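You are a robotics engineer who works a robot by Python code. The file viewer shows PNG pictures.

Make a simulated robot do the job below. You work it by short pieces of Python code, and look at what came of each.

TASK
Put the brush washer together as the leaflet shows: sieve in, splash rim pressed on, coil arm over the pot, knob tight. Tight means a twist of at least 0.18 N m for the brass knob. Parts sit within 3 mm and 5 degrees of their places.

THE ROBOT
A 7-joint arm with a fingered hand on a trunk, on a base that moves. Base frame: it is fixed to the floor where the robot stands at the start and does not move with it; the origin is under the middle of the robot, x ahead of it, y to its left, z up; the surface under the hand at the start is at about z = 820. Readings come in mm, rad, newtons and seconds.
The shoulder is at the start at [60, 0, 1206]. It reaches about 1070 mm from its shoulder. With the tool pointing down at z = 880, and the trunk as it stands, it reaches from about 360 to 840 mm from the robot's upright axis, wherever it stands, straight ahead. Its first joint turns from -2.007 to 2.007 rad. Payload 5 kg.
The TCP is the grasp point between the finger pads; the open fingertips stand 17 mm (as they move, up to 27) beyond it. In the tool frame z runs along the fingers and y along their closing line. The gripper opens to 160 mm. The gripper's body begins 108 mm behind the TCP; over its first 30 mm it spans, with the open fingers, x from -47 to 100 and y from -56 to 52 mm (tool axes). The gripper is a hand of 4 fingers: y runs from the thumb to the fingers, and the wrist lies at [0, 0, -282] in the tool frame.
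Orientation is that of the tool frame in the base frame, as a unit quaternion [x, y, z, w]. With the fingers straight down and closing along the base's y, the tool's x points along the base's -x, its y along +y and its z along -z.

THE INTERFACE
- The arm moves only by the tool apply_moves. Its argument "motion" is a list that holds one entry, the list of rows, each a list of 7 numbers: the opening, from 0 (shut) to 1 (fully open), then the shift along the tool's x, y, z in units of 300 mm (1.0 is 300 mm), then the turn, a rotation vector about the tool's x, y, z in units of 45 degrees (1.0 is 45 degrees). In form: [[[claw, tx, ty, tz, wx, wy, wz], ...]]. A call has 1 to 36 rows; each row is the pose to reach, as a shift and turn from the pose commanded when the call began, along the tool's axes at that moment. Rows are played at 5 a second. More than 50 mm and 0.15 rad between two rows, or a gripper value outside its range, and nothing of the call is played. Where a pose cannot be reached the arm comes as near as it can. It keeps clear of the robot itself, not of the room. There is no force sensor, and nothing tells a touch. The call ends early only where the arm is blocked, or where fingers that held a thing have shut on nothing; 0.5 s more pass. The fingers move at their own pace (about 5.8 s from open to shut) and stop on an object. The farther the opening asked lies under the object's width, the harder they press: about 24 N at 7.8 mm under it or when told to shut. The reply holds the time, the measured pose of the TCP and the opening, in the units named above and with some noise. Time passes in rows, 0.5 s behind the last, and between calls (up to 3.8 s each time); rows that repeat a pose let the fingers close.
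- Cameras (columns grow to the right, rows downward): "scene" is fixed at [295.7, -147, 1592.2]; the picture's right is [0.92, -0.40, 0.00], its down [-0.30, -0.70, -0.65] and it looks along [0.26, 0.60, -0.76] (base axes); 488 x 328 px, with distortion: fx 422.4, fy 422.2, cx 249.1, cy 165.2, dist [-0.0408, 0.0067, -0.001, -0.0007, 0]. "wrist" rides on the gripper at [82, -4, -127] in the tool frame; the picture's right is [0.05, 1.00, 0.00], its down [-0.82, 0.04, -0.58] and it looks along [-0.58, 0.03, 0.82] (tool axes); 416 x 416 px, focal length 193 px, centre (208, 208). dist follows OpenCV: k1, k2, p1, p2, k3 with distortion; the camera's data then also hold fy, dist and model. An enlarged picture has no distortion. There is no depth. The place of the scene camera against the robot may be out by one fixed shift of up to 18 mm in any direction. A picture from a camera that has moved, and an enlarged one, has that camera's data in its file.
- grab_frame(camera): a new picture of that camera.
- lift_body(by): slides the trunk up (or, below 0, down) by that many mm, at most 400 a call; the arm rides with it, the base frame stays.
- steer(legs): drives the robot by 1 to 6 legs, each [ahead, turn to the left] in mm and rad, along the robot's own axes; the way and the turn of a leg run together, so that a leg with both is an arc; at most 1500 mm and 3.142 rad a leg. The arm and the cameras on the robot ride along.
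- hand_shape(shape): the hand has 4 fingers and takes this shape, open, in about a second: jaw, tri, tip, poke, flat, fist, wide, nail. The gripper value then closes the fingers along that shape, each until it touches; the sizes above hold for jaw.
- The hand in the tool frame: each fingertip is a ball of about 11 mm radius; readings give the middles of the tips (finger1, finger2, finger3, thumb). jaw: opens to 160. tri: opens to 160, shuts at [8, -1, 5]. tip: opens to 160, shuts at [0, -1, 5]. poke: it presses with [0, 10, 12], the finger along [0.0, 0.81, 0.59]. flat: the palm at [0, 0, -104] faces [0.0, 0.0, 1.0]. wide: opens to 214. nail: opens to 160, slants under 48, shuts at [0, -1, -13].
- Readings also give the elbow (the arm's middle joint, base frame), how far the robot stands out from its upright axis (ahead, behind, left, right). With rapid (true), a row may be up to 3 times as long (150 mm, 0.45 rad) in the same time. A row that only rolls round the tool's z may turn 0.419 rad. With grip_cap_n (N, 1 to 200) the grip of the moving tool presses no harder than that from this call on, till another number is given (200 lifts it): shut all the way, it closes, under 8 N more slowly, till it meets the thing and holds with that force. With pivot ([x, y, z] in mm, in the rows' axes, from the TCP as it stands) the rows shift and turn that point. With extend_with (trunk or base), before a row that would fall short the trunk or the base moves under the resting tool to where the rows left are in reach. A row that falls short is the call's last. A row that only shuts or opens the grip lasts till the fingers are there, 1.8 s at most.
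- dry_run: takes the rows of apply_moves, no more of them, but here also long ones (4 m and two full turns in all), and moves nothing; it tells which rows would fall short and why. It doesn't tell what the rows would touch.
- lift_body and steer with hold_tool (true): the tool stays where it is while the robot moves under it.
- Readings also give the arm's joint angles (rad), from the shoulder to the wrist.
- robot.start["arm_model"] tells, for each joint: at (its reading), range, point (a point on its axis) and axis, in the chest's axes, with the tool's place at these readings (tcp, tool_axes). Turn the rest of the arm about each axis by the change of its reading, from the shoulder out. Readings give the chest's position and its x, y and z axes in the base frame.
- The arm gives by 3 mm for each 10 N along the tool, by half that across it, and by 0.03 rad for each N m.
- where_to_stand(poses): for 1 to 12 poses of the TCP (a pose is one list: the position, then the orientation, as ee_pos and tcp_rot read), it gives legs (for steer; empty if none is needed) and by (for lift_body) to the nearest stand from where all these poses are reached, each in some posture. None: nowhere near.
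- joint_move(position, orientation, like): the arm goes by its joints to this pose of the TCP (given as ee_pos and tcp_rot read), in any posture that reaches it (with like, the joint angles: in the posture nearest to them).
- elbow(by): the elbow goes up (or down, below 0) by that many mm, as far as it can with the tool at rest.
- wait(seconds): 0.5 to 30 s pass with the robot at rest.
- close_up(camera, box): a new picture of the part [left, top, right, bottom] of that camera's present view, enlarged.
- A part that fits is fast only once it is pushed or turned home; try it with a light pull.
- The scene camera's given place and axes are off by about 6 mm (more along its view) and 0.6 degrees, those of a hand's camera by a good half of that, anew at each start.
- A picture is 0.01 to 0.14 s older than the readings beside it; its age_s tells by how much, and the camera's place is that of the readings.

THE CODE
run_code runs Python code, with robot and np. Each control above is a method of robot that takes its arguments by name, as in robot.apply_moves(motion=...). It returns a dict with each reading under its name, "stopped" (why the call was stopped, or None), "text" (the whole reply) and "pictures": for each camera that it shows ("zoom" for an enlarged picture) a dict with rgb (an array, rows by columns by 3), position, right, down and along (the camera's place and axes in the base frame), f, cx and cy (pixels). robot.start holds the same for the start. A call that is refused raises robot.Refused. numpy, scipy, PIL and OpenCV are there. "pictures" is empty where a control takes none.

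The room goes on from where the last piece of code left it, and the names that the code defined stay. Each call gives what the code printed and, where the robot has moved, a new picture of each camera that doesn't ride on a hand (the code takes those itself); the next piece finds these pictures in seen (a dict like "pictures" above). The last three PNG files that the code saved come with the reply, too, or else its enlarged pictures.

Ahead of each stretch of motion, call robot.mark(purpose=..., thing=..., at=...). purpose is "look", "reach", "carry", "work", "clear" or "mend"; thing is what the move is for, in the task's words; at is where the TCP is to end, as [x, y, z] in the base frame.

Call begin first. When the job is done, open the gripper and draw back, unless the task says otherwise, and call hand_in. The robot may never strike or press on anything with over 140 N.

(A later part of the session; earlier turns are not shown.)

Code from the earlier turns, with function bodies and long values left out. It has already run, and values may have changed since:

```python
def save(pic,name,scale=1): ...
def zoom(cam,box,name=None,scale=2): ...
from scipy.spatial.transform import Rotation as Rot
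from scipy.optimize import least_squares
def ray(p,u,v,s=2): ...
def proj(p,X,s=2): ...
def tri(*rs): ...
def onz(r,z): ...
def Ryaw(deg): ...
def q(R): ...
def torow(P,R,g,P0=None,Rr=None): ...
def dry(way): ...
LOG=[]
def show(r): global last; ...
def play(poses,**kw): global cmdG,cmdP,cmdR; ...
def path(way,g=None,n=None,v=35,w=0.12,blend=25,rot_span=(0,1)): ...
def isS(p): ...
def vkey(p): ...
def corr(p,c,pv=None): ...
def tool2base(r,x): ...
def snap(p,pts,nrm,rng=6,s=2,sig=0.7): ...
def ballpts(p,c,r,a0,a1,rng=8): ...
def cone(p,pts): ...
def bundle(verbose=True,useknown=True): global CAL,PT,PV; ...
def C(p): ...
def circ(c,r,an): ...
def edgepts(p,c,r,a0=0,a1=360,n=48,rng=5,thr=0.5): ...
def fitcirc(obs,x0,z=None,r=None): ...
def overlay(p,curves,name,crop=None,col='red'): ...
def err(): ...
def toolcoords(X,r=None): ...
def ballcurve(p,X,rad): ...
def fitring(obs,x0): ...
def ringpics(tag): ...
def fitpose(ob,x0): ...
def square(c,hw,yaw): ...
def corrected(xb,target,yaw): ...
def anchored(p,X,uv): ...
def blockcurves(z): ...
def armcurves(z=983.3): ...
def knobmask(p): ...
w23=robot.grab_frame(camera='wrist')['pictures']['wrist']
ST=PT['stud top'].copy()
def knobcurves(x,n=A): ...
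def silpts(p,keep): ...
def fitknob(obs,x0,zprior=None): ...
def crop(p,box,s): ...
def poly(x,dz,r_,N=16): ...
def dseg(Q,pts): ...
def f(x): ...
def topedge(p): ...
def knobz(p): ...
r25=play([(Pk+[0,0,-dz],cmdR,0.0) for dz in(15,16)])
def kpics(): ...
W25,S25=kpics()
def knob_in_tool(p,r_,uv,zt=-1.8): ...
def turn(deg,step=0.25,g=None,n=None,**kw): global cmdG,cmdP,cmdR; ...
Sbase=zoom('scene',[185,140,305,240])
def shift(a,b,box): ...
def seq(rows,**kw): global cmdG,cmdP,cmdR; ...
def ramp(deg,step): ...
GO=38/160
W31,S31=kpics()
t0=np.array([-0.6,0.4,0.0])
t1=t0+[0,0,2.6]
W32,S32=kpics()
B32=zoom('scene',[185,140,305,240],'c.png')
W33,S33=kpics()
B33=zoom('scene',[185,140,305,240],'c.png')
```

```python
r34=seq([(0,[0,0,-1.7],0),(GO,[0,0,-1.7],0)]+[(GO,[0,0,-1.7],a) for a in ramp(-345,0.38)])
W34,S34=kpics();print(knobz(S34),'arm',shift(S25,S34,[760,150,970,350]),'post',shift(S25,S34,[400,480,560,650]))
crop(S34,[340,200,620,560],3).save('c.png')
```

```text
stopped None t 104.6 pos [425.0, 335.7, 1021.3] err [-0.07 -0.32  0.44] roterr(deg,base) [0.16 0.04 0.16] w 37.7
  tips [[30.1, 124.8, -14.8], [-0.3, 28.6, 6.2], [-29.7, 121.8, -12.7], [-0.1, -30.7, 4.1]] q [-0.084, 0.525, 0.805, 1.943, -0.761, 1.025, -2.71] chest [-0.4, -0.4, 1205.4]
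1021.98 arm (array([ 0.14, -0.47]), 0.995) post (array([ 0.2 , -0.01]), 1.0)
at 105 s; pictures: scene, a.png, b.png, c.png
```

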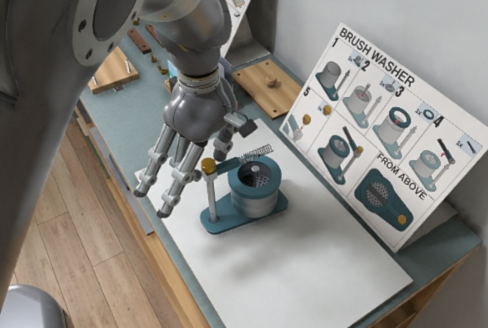

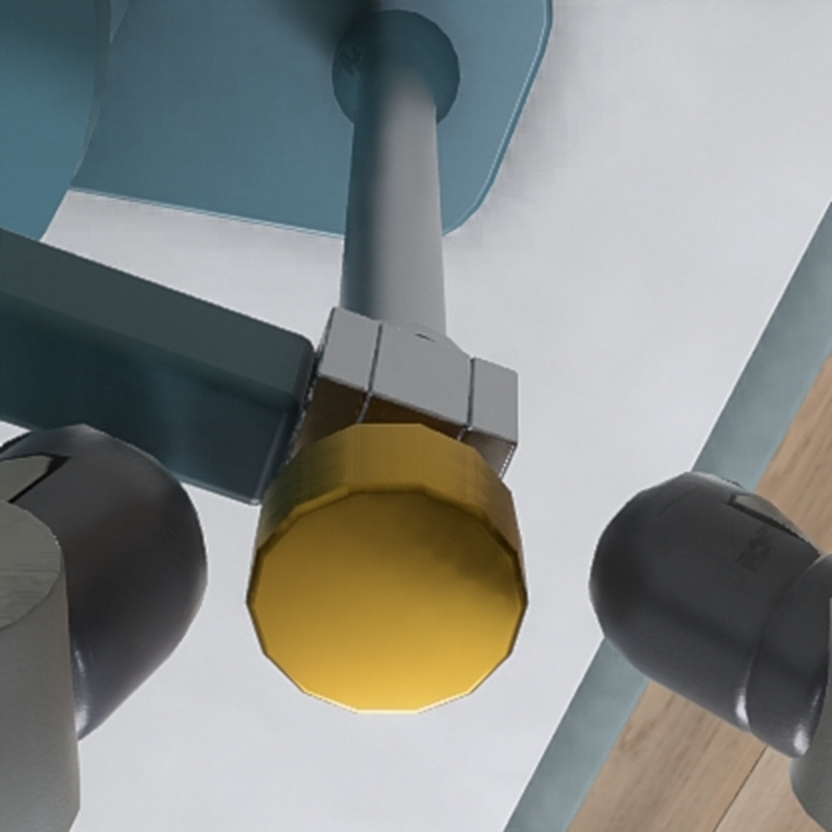

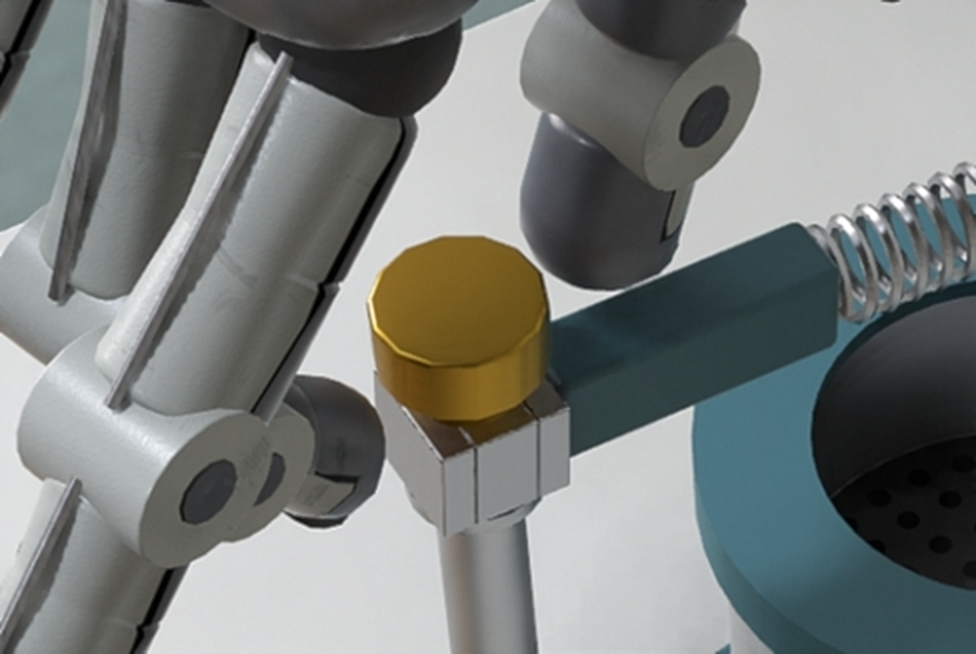

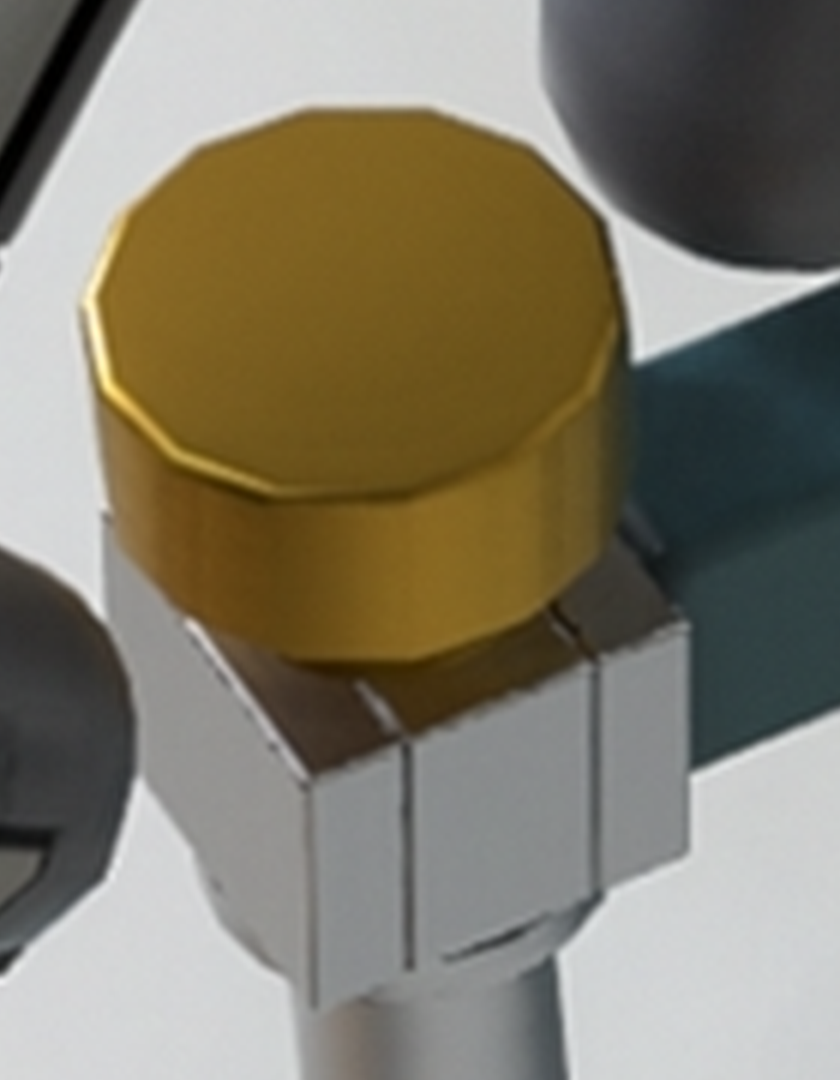

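```python
t0=np.array([0.3,-0.2,0.0]);t1=t0+[0,0,2.4]
r35=seq([(0,t0,0),(0,t0,0),(0,t1,0)]+[(0,t1,a) for a in ramp(195,0.25)],grip_cap_n=10)
W35,S35=kpics();print(knobz(S35),'arm',shift(S25,S35,[760,150,970,350]),'post',shift(S25,S35,[400,540,560,650]))
B35=zoom('scene',[185,140,305,240],'c.png');print('pot',shift(Sbase,B35,[400,340,800,520]))
```

```text
stopped None t 109.6 pos [426.7, 337.3, 1019.5] err [-0.46 -0.14  1.04] roterr(deg,base) [-0.   -0.   -0.18] w 22.7
  tips [[30.1, 95.8, 3.3], [-0.1, 20.1, 5.3], [-30.2, 101.0, 2.4], [0.0, -23.9, 3.4]] q [-0.632, 0.407, 0.131, 1.936, -0.316, 0.934, 0.382] chest [-0.6, -0.2, 1205.4]
1021.32 arm (array([ 4.17, -2.02]), 0.961) post (array([ 0.81, -1.55]), 1.0)
pot (array([0.18, 0.29]), 0.994)
at 110 s; pictures: scene, a.png, b.png, c.png
```

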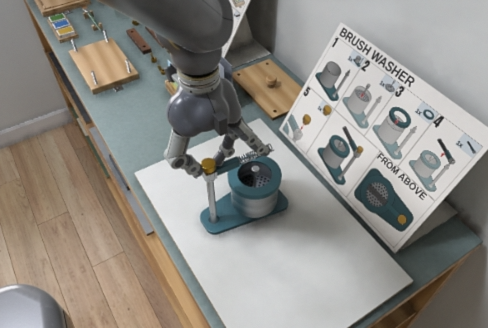

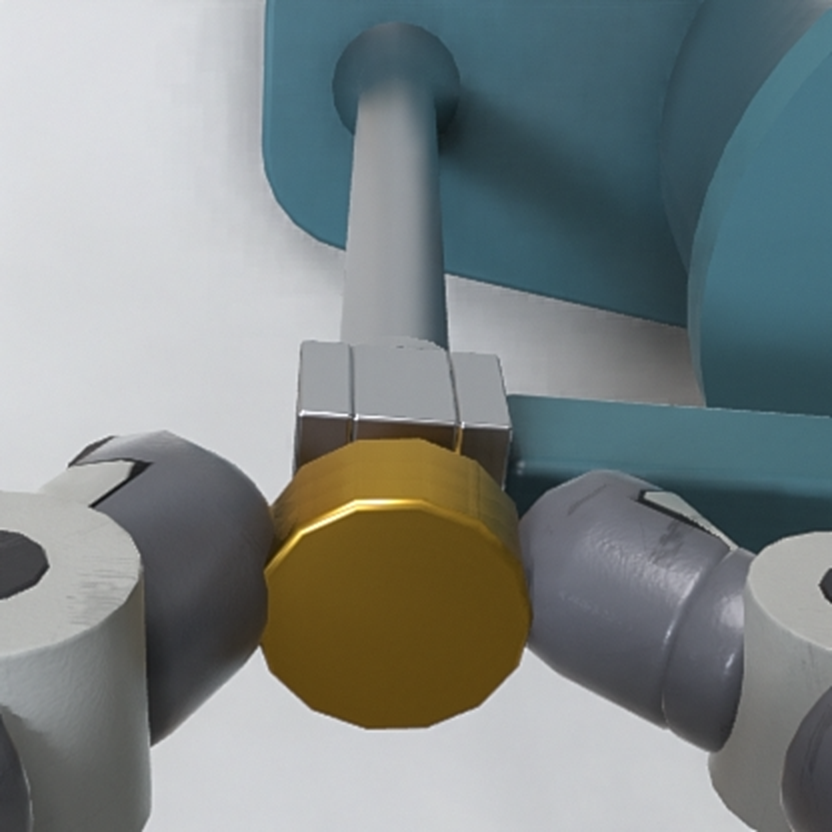

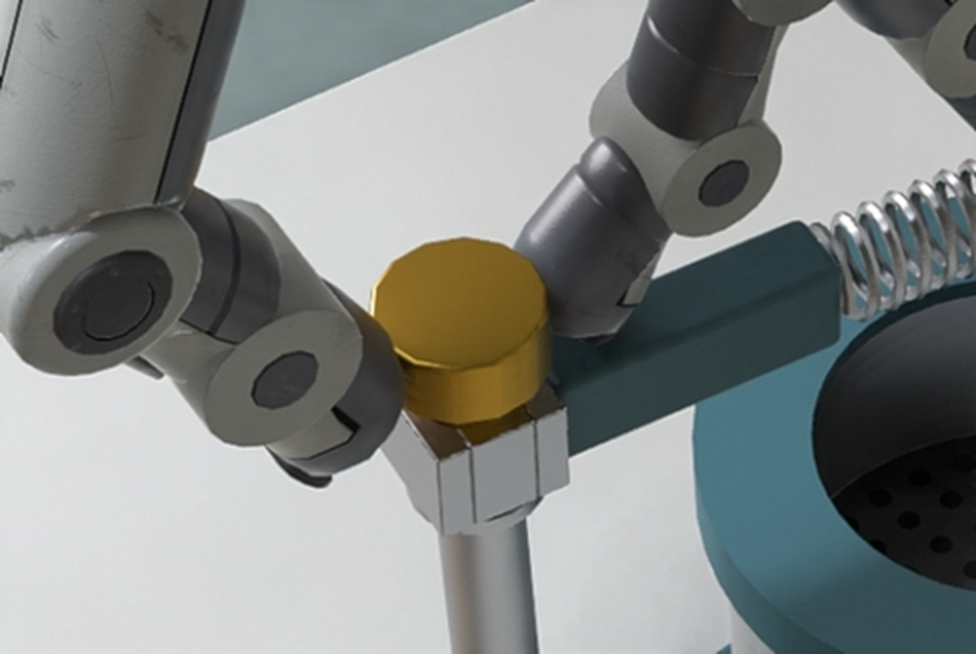

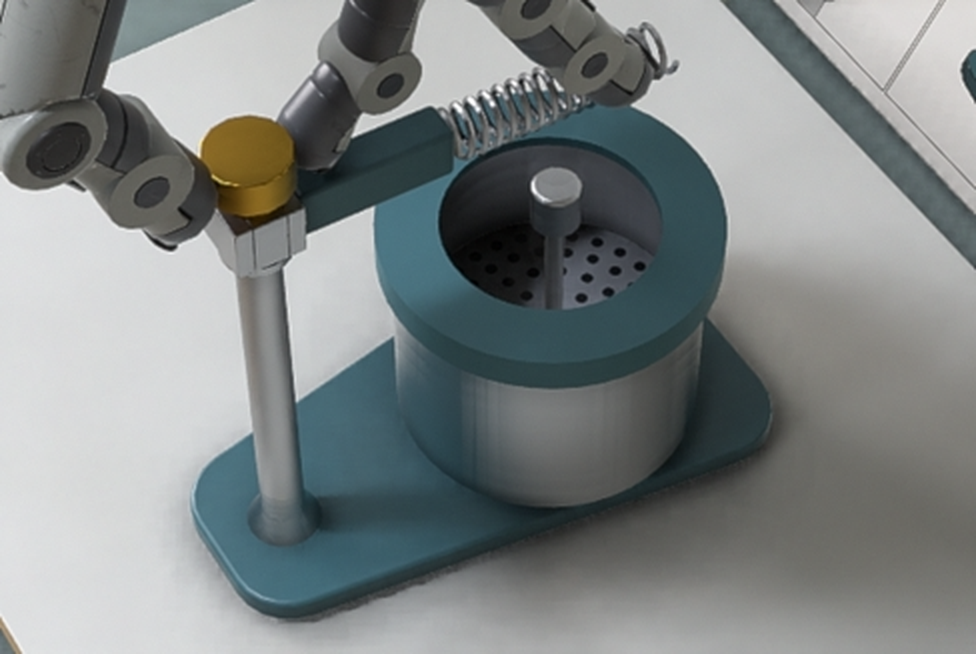

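```python
w35=robot.grab_frame(camera='wrist')['pictures']['wrist']
W35b=zoom('wrist',[170,100,370,300])
S35b=zoom('scene',[195,135,285,195])
overlay(W35b,armcurves(ST[2]-25),'a.png');overlay(S35b,armcurves(ST[2]-25),'b.png');overlay(w23,armcurves(ST[2]-25),'c.png')
```

```text
at 110 s; pictures: a.png, b.png, c.png
```

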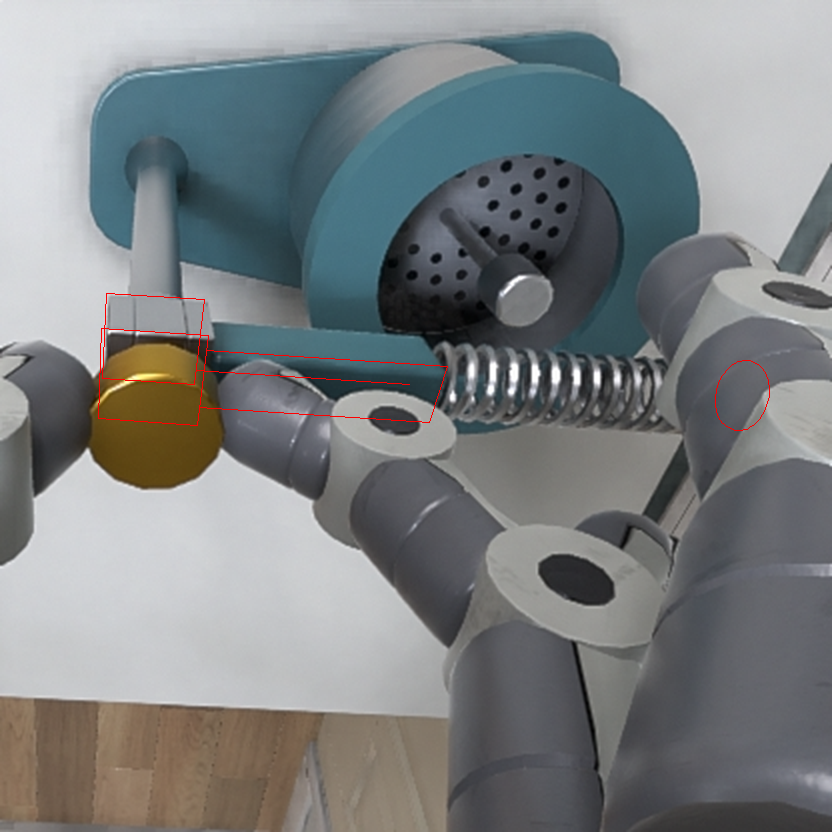

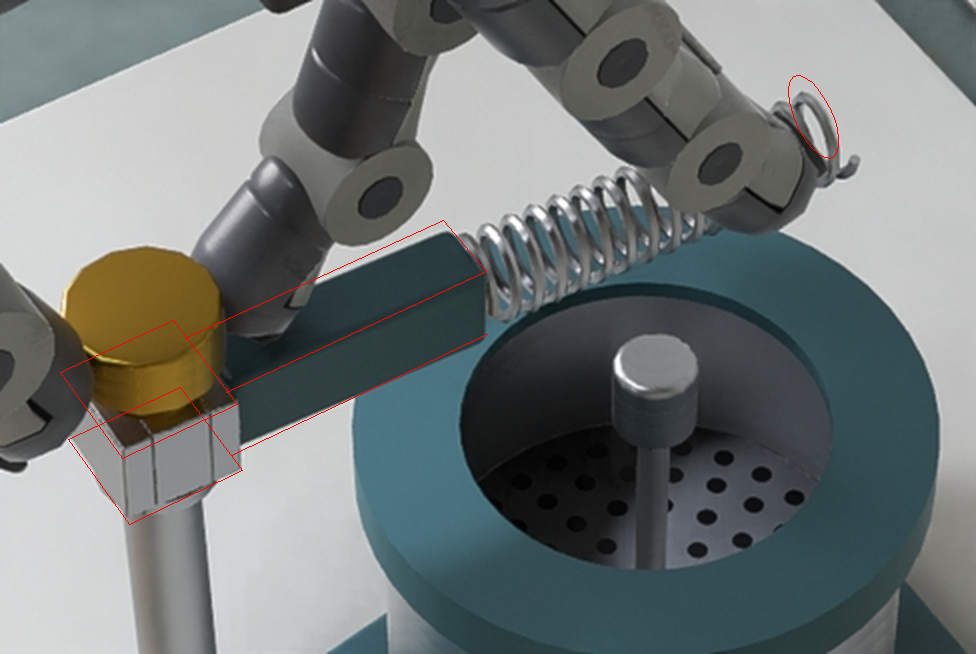

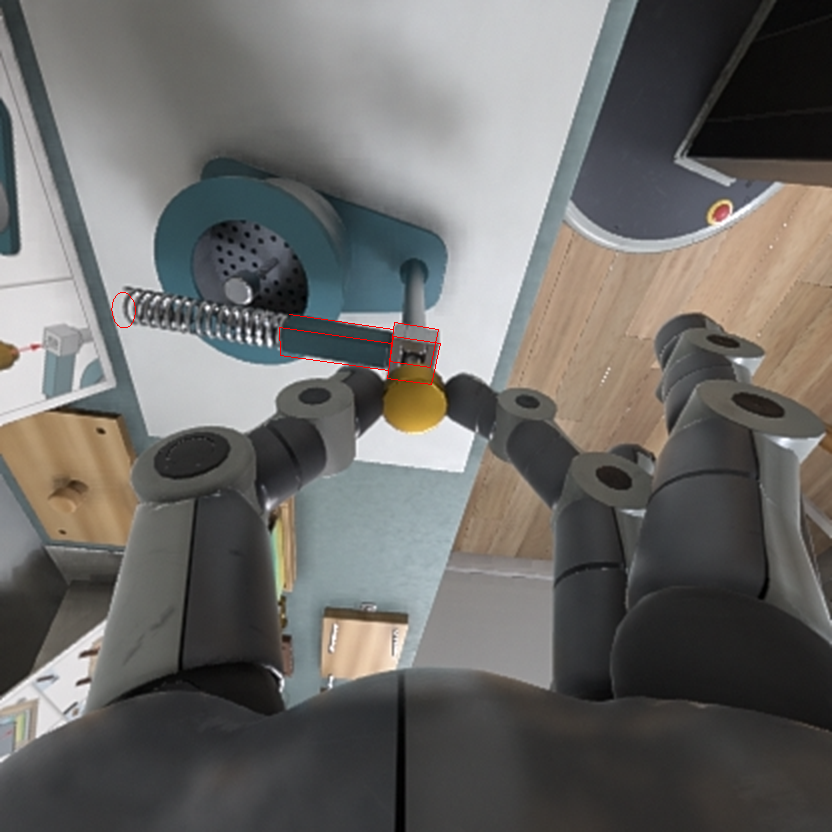

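```python
r36=seq([(0,[0,0,0],a) for a in ramp(80,0.22)])
W36,S36=kpics();print(knobz(S36),'arm',shift(S25,S36,[760,150,970,350]),'post',shift(S25,S36,[400,540,560,650]))
S36b=zoom('scene',[195,135,285,195]);overlay(S36b,armcurves(ST[2]-25),'b.png')
w36=robot.grab_frame(camera='wrist')['pictures']['wrist'];overlay(w36,armcurves(ST[2]-25),'c.png')
B36=zoom('scene',[185,140,305,240]);print('pot',shift(Sbase,B36,[600,340,800,520]))
```

```text
stopped None t 111.7 pos [428.8, 336.5, 1019.3] err [1.79 0.61 0.84] roterr(deg,base) [ 0.02 -0.11 -0.19] w 22.6
  tips [[30.1, 95.8, 3.3], [-0.1, 20.1, 5.3], [-30.2, 101.0, 2.4], [0.0, -23.9, 3.4]] q [-0.873, 0.407, -0.157, 1.937, -0.162, 0.934, 1.646] chest [-0.4, -0.3, 1205.4]
1018.0 arm (array([-1.29, -2.23]), 0.464) post (array([ 5.64, 52.08]), 0.997)
pot (array([1.44, 0.19]), 0.993)
at 112 s; pictures: scene, a.png, b.png, c.png
```

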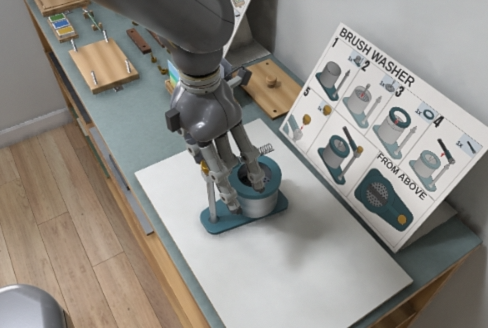

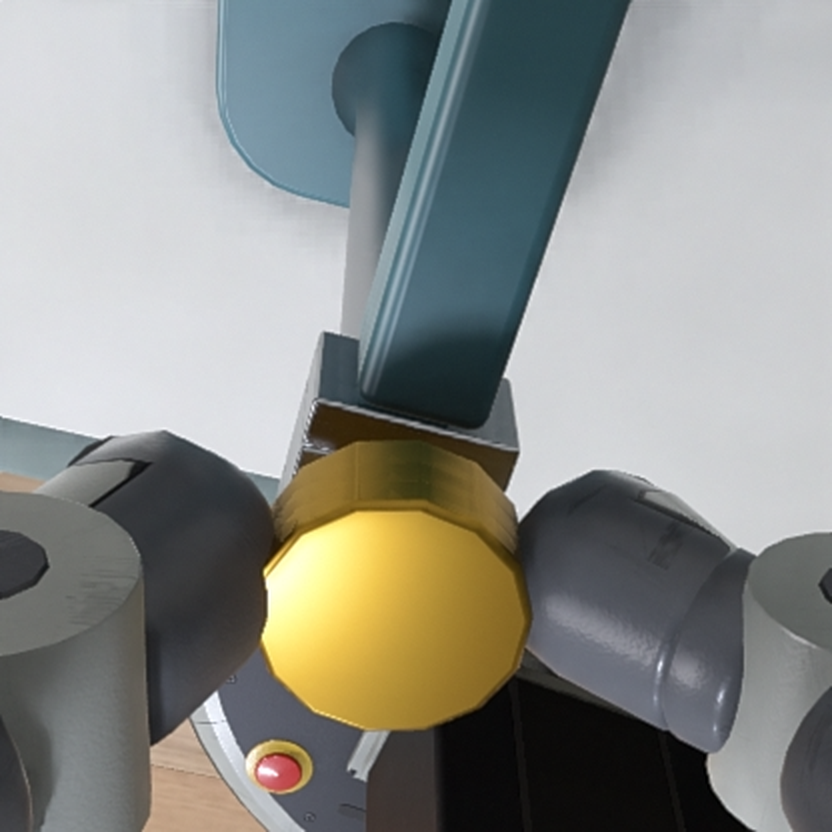

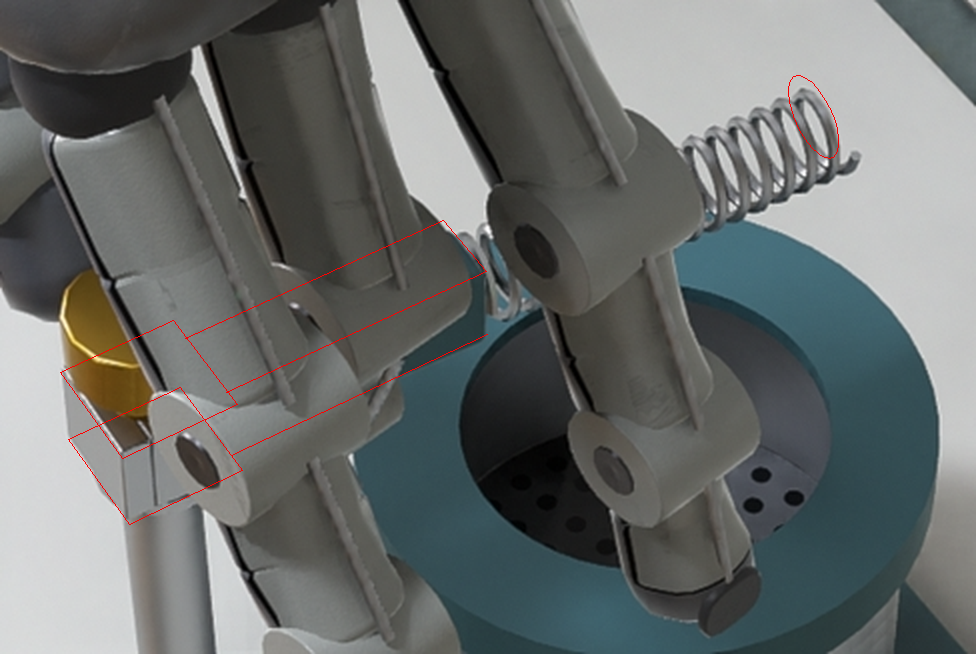

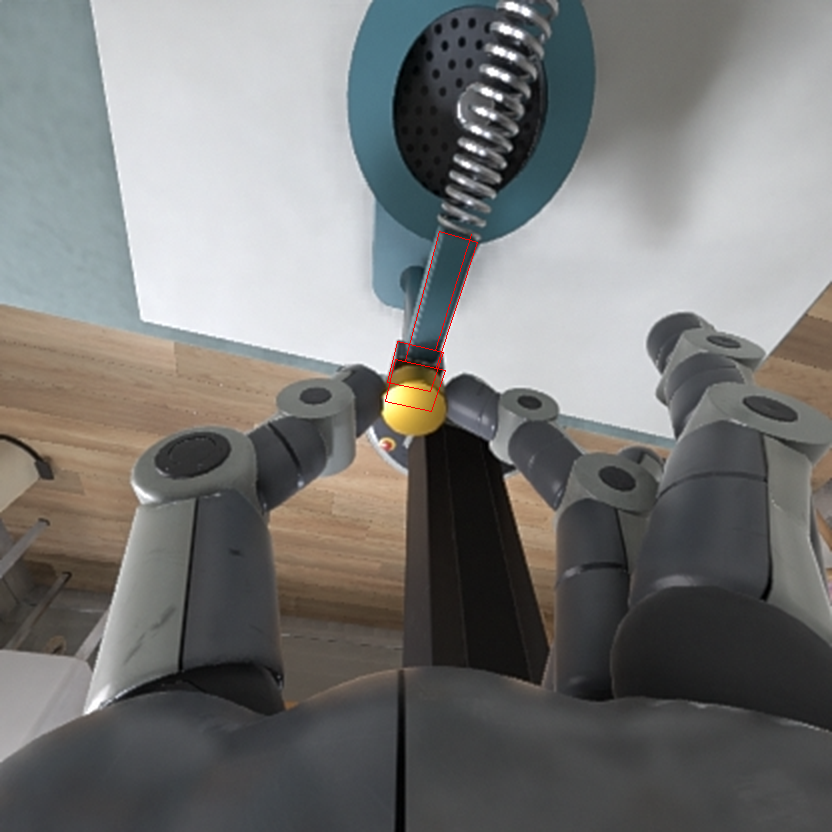

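```python
r37=seq([(0,[0,0,0],a) for a in ramp(72,0.22)])
W37,S37=kpics()
S37b=zoom('scene',[195,135,285,195]);overlay(S37b,armcurves(ST[2]-25),'b.png');print('coil end',shift(S35b,S36b,[815,70,880,190]),shift(S36b,S37b,[760,70,880,190]))
B37=zoom('scene',[185,140,305,240],'c.png');print('pot',shift(Sbase,B37,[600,340,800,520]))
```

```text
stopped None t 113.7 pos [427.1, 335.3, 1018.5] err [ 1.49 -0.38  0.04] roterr(deg,base) [ 0.05  0.1  -0.21] w 22.5
  tips [[30.1, 95.8, 3.3], [-0.1, 20.1, 5.3], [-30.2, 101.0, 2.4], [0.0, -23.9, 3.4]] q [-1.127, 0.442, -0.466, 1.941, 0.014, 0.958, 2.744] chest [-0.5, -0.1, 1206.5]
coil end (array([ 0.22, -3.35]), 0.9) (array([-0.64, -3.71]), 0.988)
pot (array([-0.43,  0.74]), 0.999)
at 114 s; pictures: scene, a.png, b.png, c.png
```

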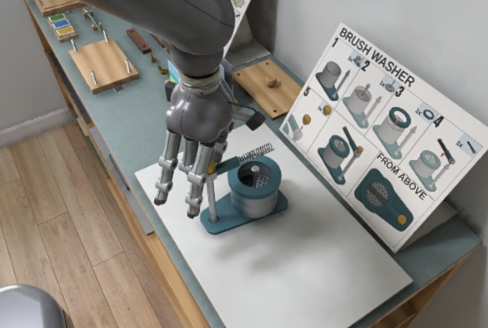

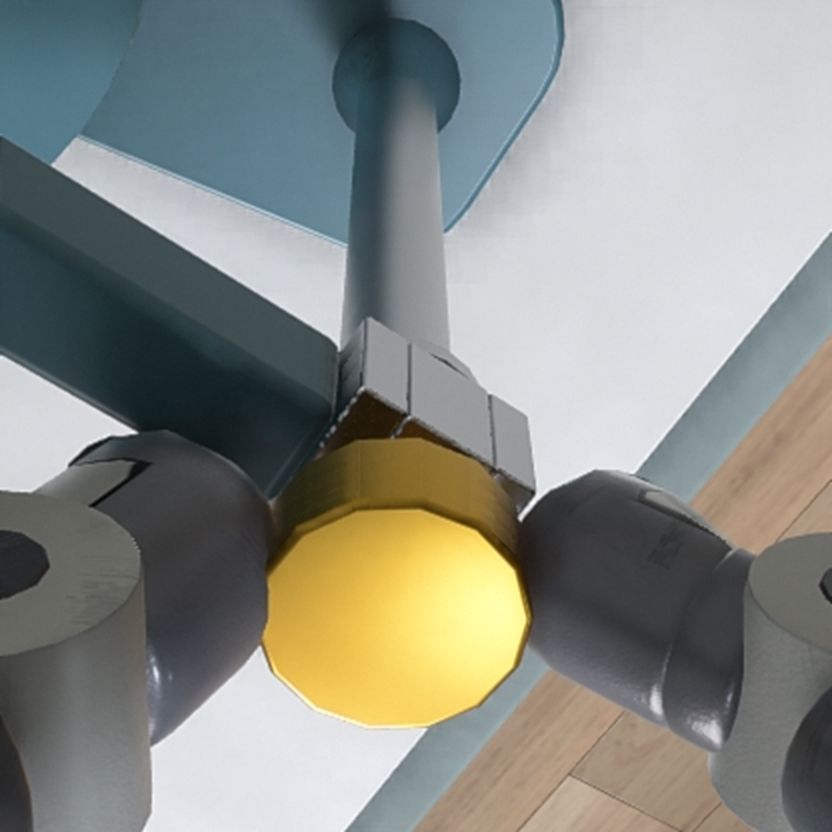

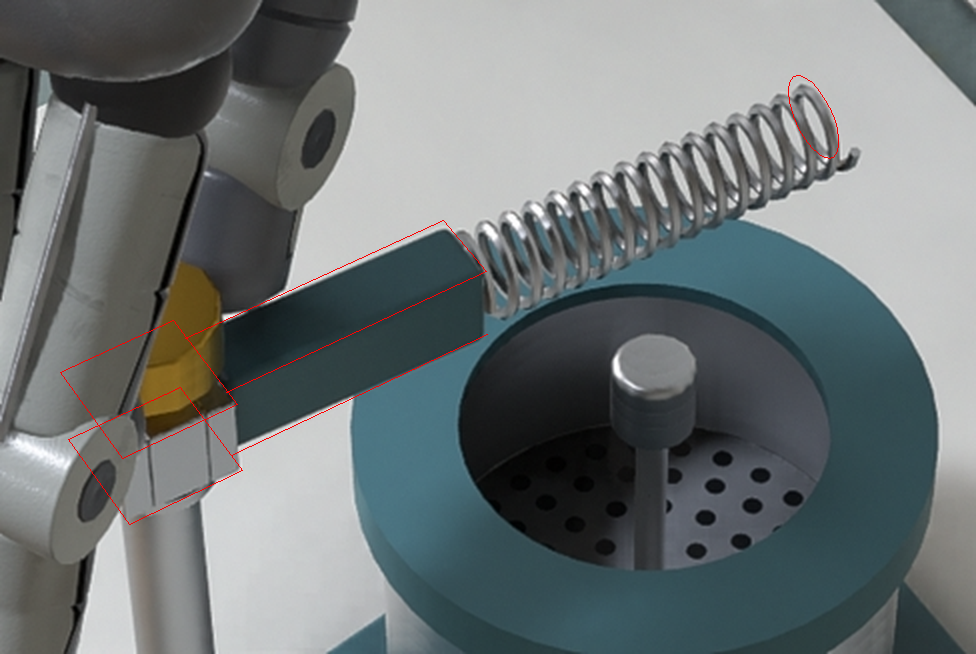

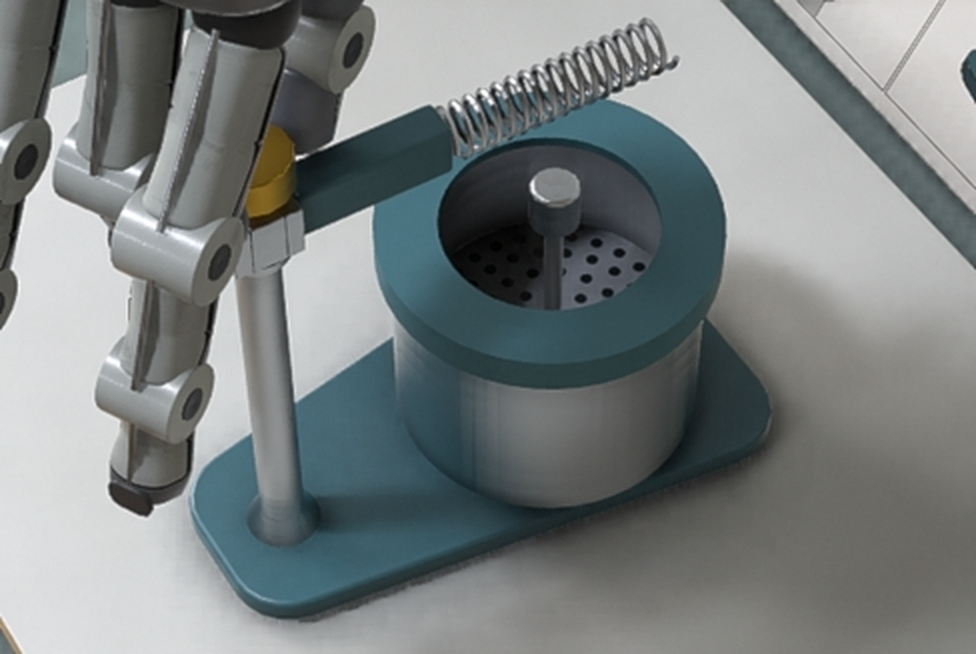

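```python
r38=seq([(0,[0,0,-1.5],0),(GO,[0,0,-1.5],0)]+[(GO,[0,0,-1.7],a) for a in ramp(-321.4,0.38)])
W38,S38=kpics();print(knobz(S38),'post',shift(S25,S38,[400,500,560,650]))
S38b=zoom('scene',[195,135,285,195]);overlay(S38b,armcurves(ST[2]-25),'c.png');print('coil end',shift(S37b,S38b,[760,70,880,190]))
B38=zoom('scene',[185,140,305,240])
```

```text
stopped None t 118.8 pos [425.8, 336.3, 1019.1] err [ 0.74  0.04 -1.06] roterr(deg,base) [-0.08  0.08  0.11] w 36.6
  tips [[30.5, 125.7, -15.5], [0.2, 29.2, 5.8], [-30.2, 124.3, -15.1], [-0.4, -31.9, 3.7]] q [-0.159, 0.496, 0.707, 1.943, -0.686, 0.998, -2.309] chest [-0.4, -0.0, 1206.5]
1020.96 post (array([-0.88,  1.19]), 0.996)
coil end (array([ 0.27, -0.78]), 0.993)
at 119 s; pictures: scene, a.png, b.png, c.png
```

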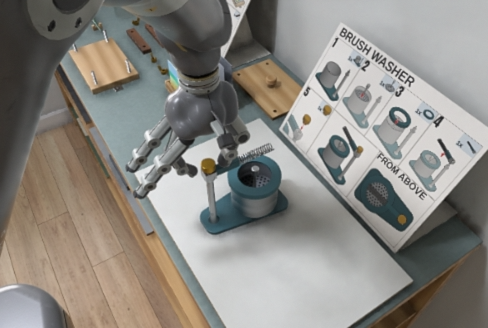

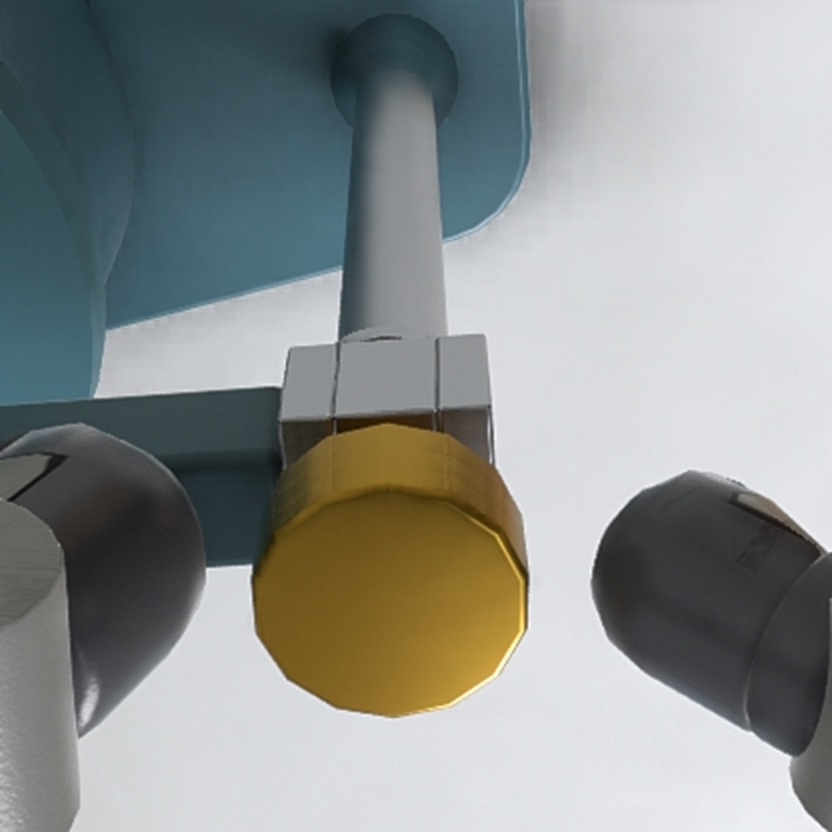

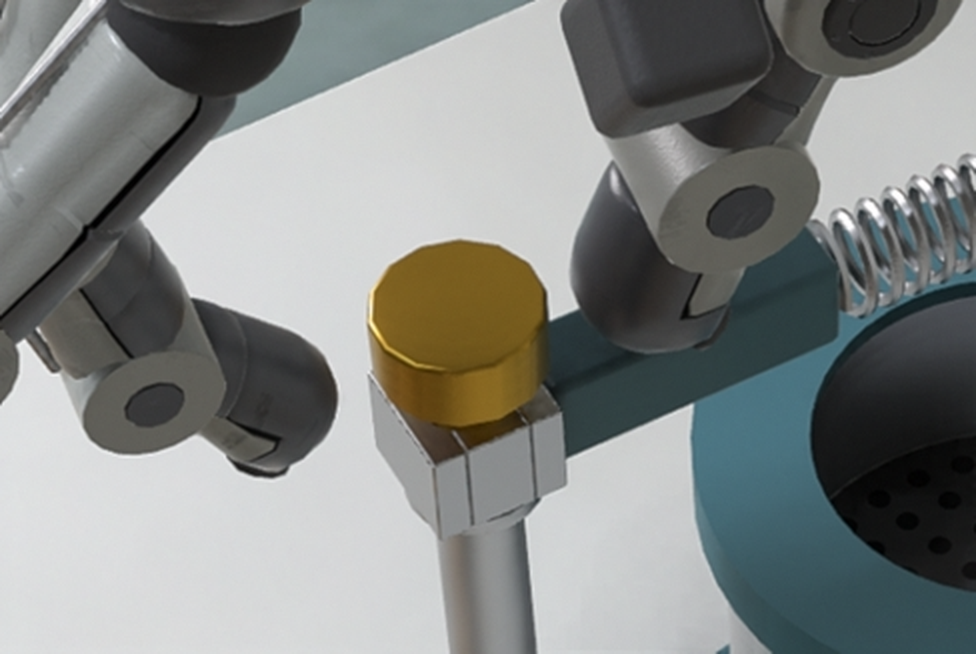

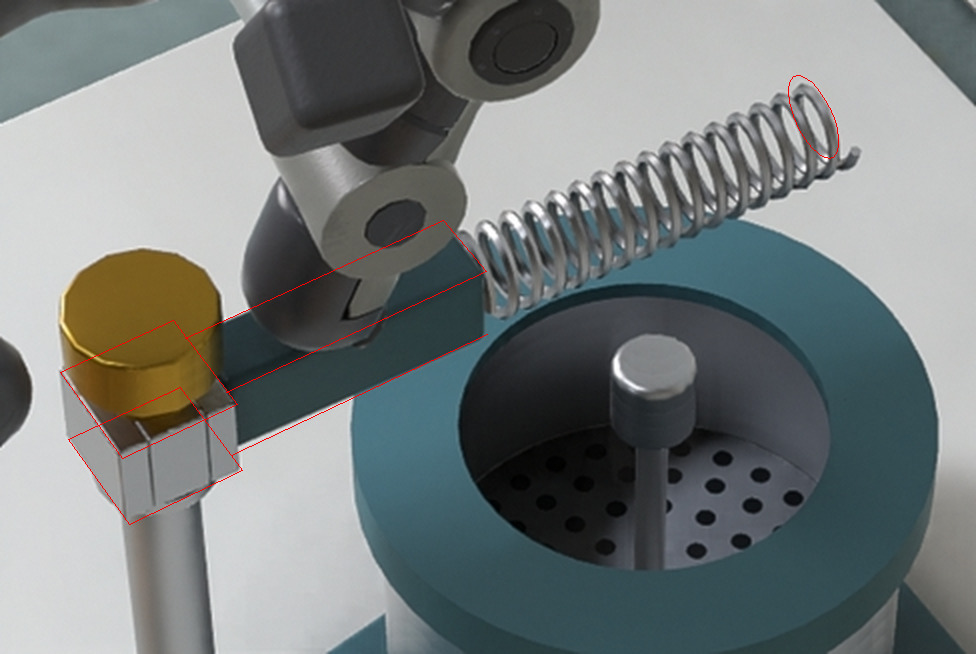

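```python
CAMT=np.array([82.2,-4.3,-127.4]);Rm_=Rot.from_quat(r25['tcp_rot']).as_matrix()
def toolcam(p):
    pc=corr(W25,CAL);o=dict(p);o.update(position=CAMT+Rm_.T@(pc['position']-W25['position']),right=Rm_.T@pc['right'],down=Rm_.T@pc['down'],along=Rm_.T@pc['along']);return o
def phase(p):
    pts=silpts(p,lambda u,v: v>650);pc=toolcam(p)
    X=np.array([onz(ray(pc,*a),-1.0)[:2] for a in pts]);best=None
    def f(x):
        d=X-x[:2];an=np.degrees(np.arctan2(d[:,1],d[:,0]))-x[2];s_=360/14
        return np.linalg.norm(d,axis=1)*np.cos(np.radians(an%s_-s_/2))-x[3]
    for ph in np.arange(0,25,4):
        s=least_squares(f,[-.5,-1.1,ph,13],loss='cauchy',f_scale=0.08)
        if best is None or s.cost<best.cost: best=s
    x=best.x.copy();x[2]=(x[2]+360/28)%(360/14)-360/28;return x
def camyaw(p): return np.degrees(np.arctan2(p['right'][1],p['right'][0]))
def cmdyaw(R_): return np.degrees(np.arctan2(R_[1,1],R_[0,1]))
def lag(p,r_):
    R_=[l[1] for l in LOG if l[2]['time']==r_['time']][0]
    return round((camyaw(p)-cmdyaw(R_)+180)%360-180,3)
for n_ in(25,26,27,29,30,31,32,33,34,35,36,37,38):
    p=globals()['W%d'%n_];print(n_,phase(p),lag(p,globals()['r%d'%n_]))
t0=np.array([0.2,0.0,0.0]);t1=t0+[0,0,2.4]
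r39=seq([(0,t0,0),(0,t0,0),(0,t1,0)]+[(0,t1,a) for a in ramp(60,0.2)],grip_cap_n=12)
def check(r_):
    a,b=kpics();c=zoom('scene',[185,140,305,240],'c.png')
    print('phase',phase(a),'lag',lag(a,r_),'z',knobz(b),'pot',shift(B38,c,[600,340,800,520]),'coil',shift(B38,c,[600,10,700,100]))
    return a,b,c
W39,S39,B39=check(r39)
```

```text
25 [-1.04 -1.46  4.05 12.97] 3.065
26 [-1.26 -1.01  3.85 13.08] 2.93
27 [-1.13 -0.99  2.61 13.19] 2.862
29 [  2.59  -2.06 -12.71  13.93] 3.08
30 [ -0.98  -0.98 -11.25  12.54] 2.617
31 [-0.86 -0.55 -0.28 13.43] 3.08
32 [-1.08 -0.76 -1.04 13.1 ] 2.968
33 [-1.29 -0.73 -0.85 12.57] 2.487
34 [ 1.38 -1.36 11.01 13.92] 3.021
35 [-1.85 -0.69  8.09 13.11] 2.72
36 [-2.16 -0.45  7.89 13.01] 2.955
37 [-1.99 -0.49  7.77 12.52] 2.823
38 [-0.72 -1.27 -5.73 12.49] 3.076
stopped None t 122.1 pos [425.8, 337.2, 1018.5] err [ 0.61 -0.07  0.74] roterr(deg,base) [0.19 0.17 0.15] w 21.7
  tips [[29.4, 95.1, 3.9], [0.1, 21.5, 5.7], [-30.3, 94.0, 5.4], [0.0, -23.2, 3.5]] q [-0.321, 0.449, 0.503, 1.943, -0.536, 0.956, -1.363] chest [-0.7, -0.2, 1206.5]
phase [-1.05 -0.39 -5.38 13.11] lag 3.079 z 1021.16 pot (array([ 0.62, -0.27]), 0.993) coil (array([ 0.69, -0.82]), 0.988)
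at 122 s; pictures: scene, a.png, b.png, c.png
```

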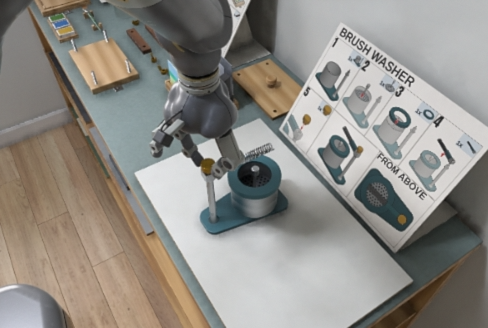

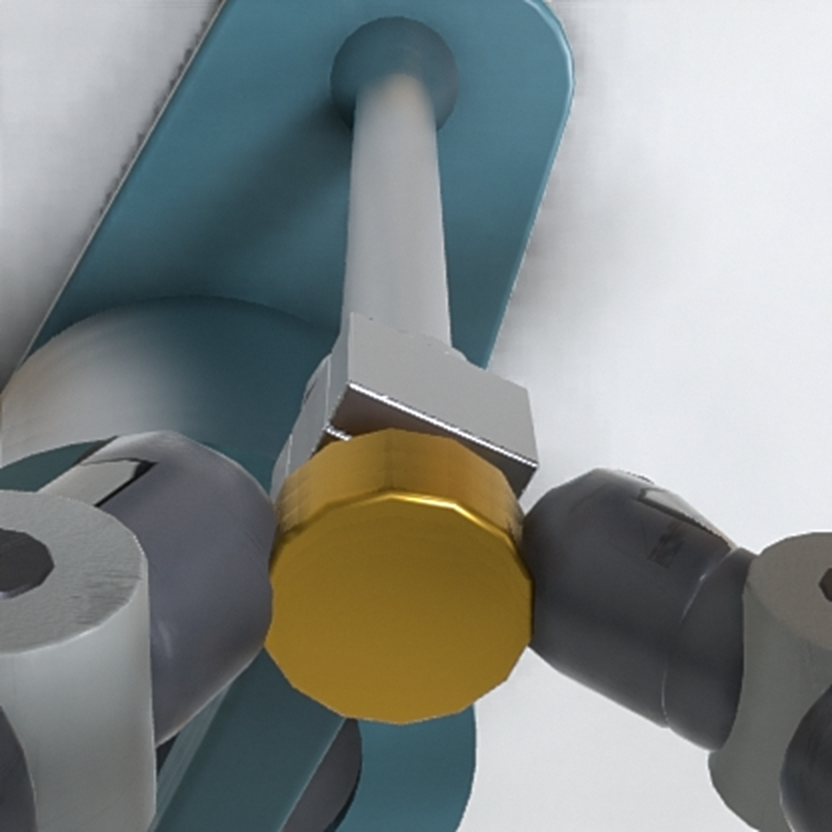

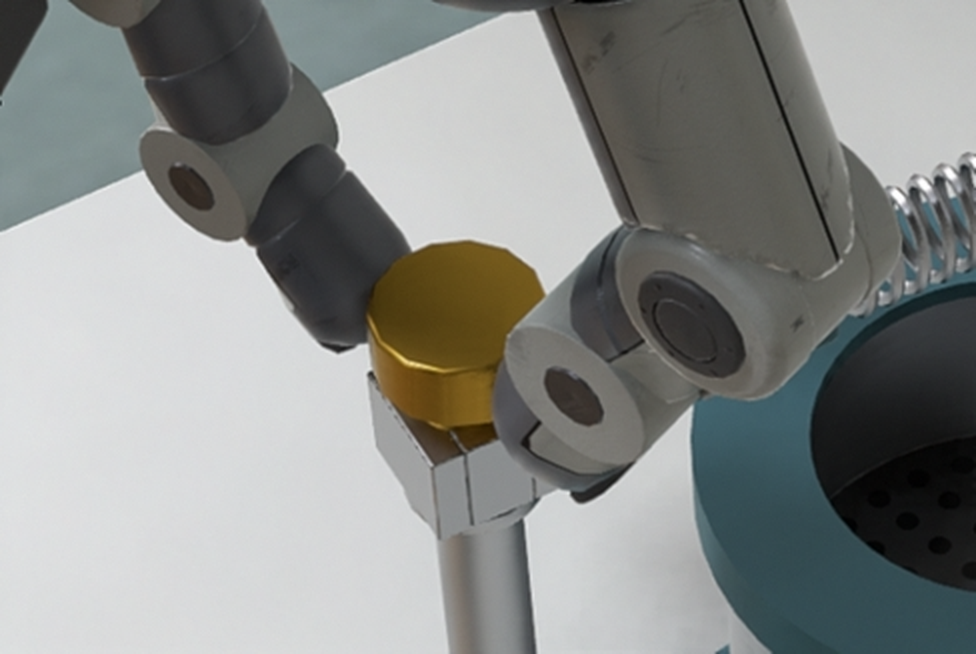

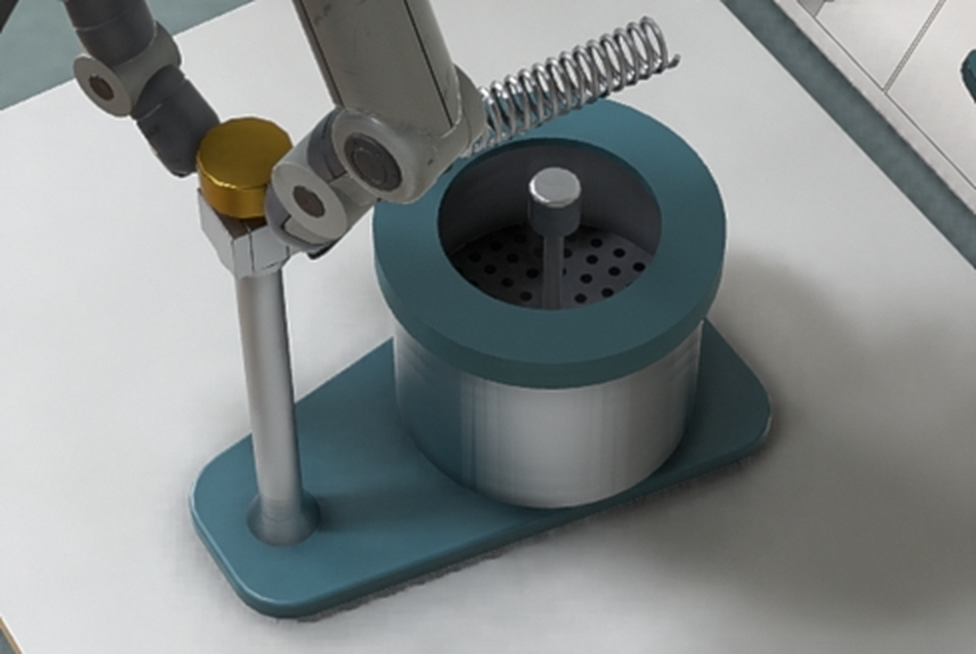

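```python
r40=seq([(0,[0,0,0],a) for a in ramp(45,0.18)])
W40,S40,B40=check(r40)
```

```text
stopped None t 123.7 pos [425.9, 336.4, 1019.0] err [-0.08 -1.35  1.24] roterr(deg,base) [ 0.2  -0.26  0.09] w 21.7
  tips [[29.4, 95.1, 3.9], [0.1, 21.5, 5.7], [-30.3, 94.0, 5.4], [0.0, -23.2, 3.5]] q [-0.456, 0.422, 0.344, 1.944, -0.442, 0.934, -0.641] chest [-0.7, -0.4, 1206.5]
phase [-1.12 -0.35 -7.   13.06] lag 3.061 z 1018.0 pot (array([-0.07, -0.42]), 0.998) coil (array([3.04, 1.43]), 0.979)
at 124 s; pictures: scene, a.png, b.png, c.png
```

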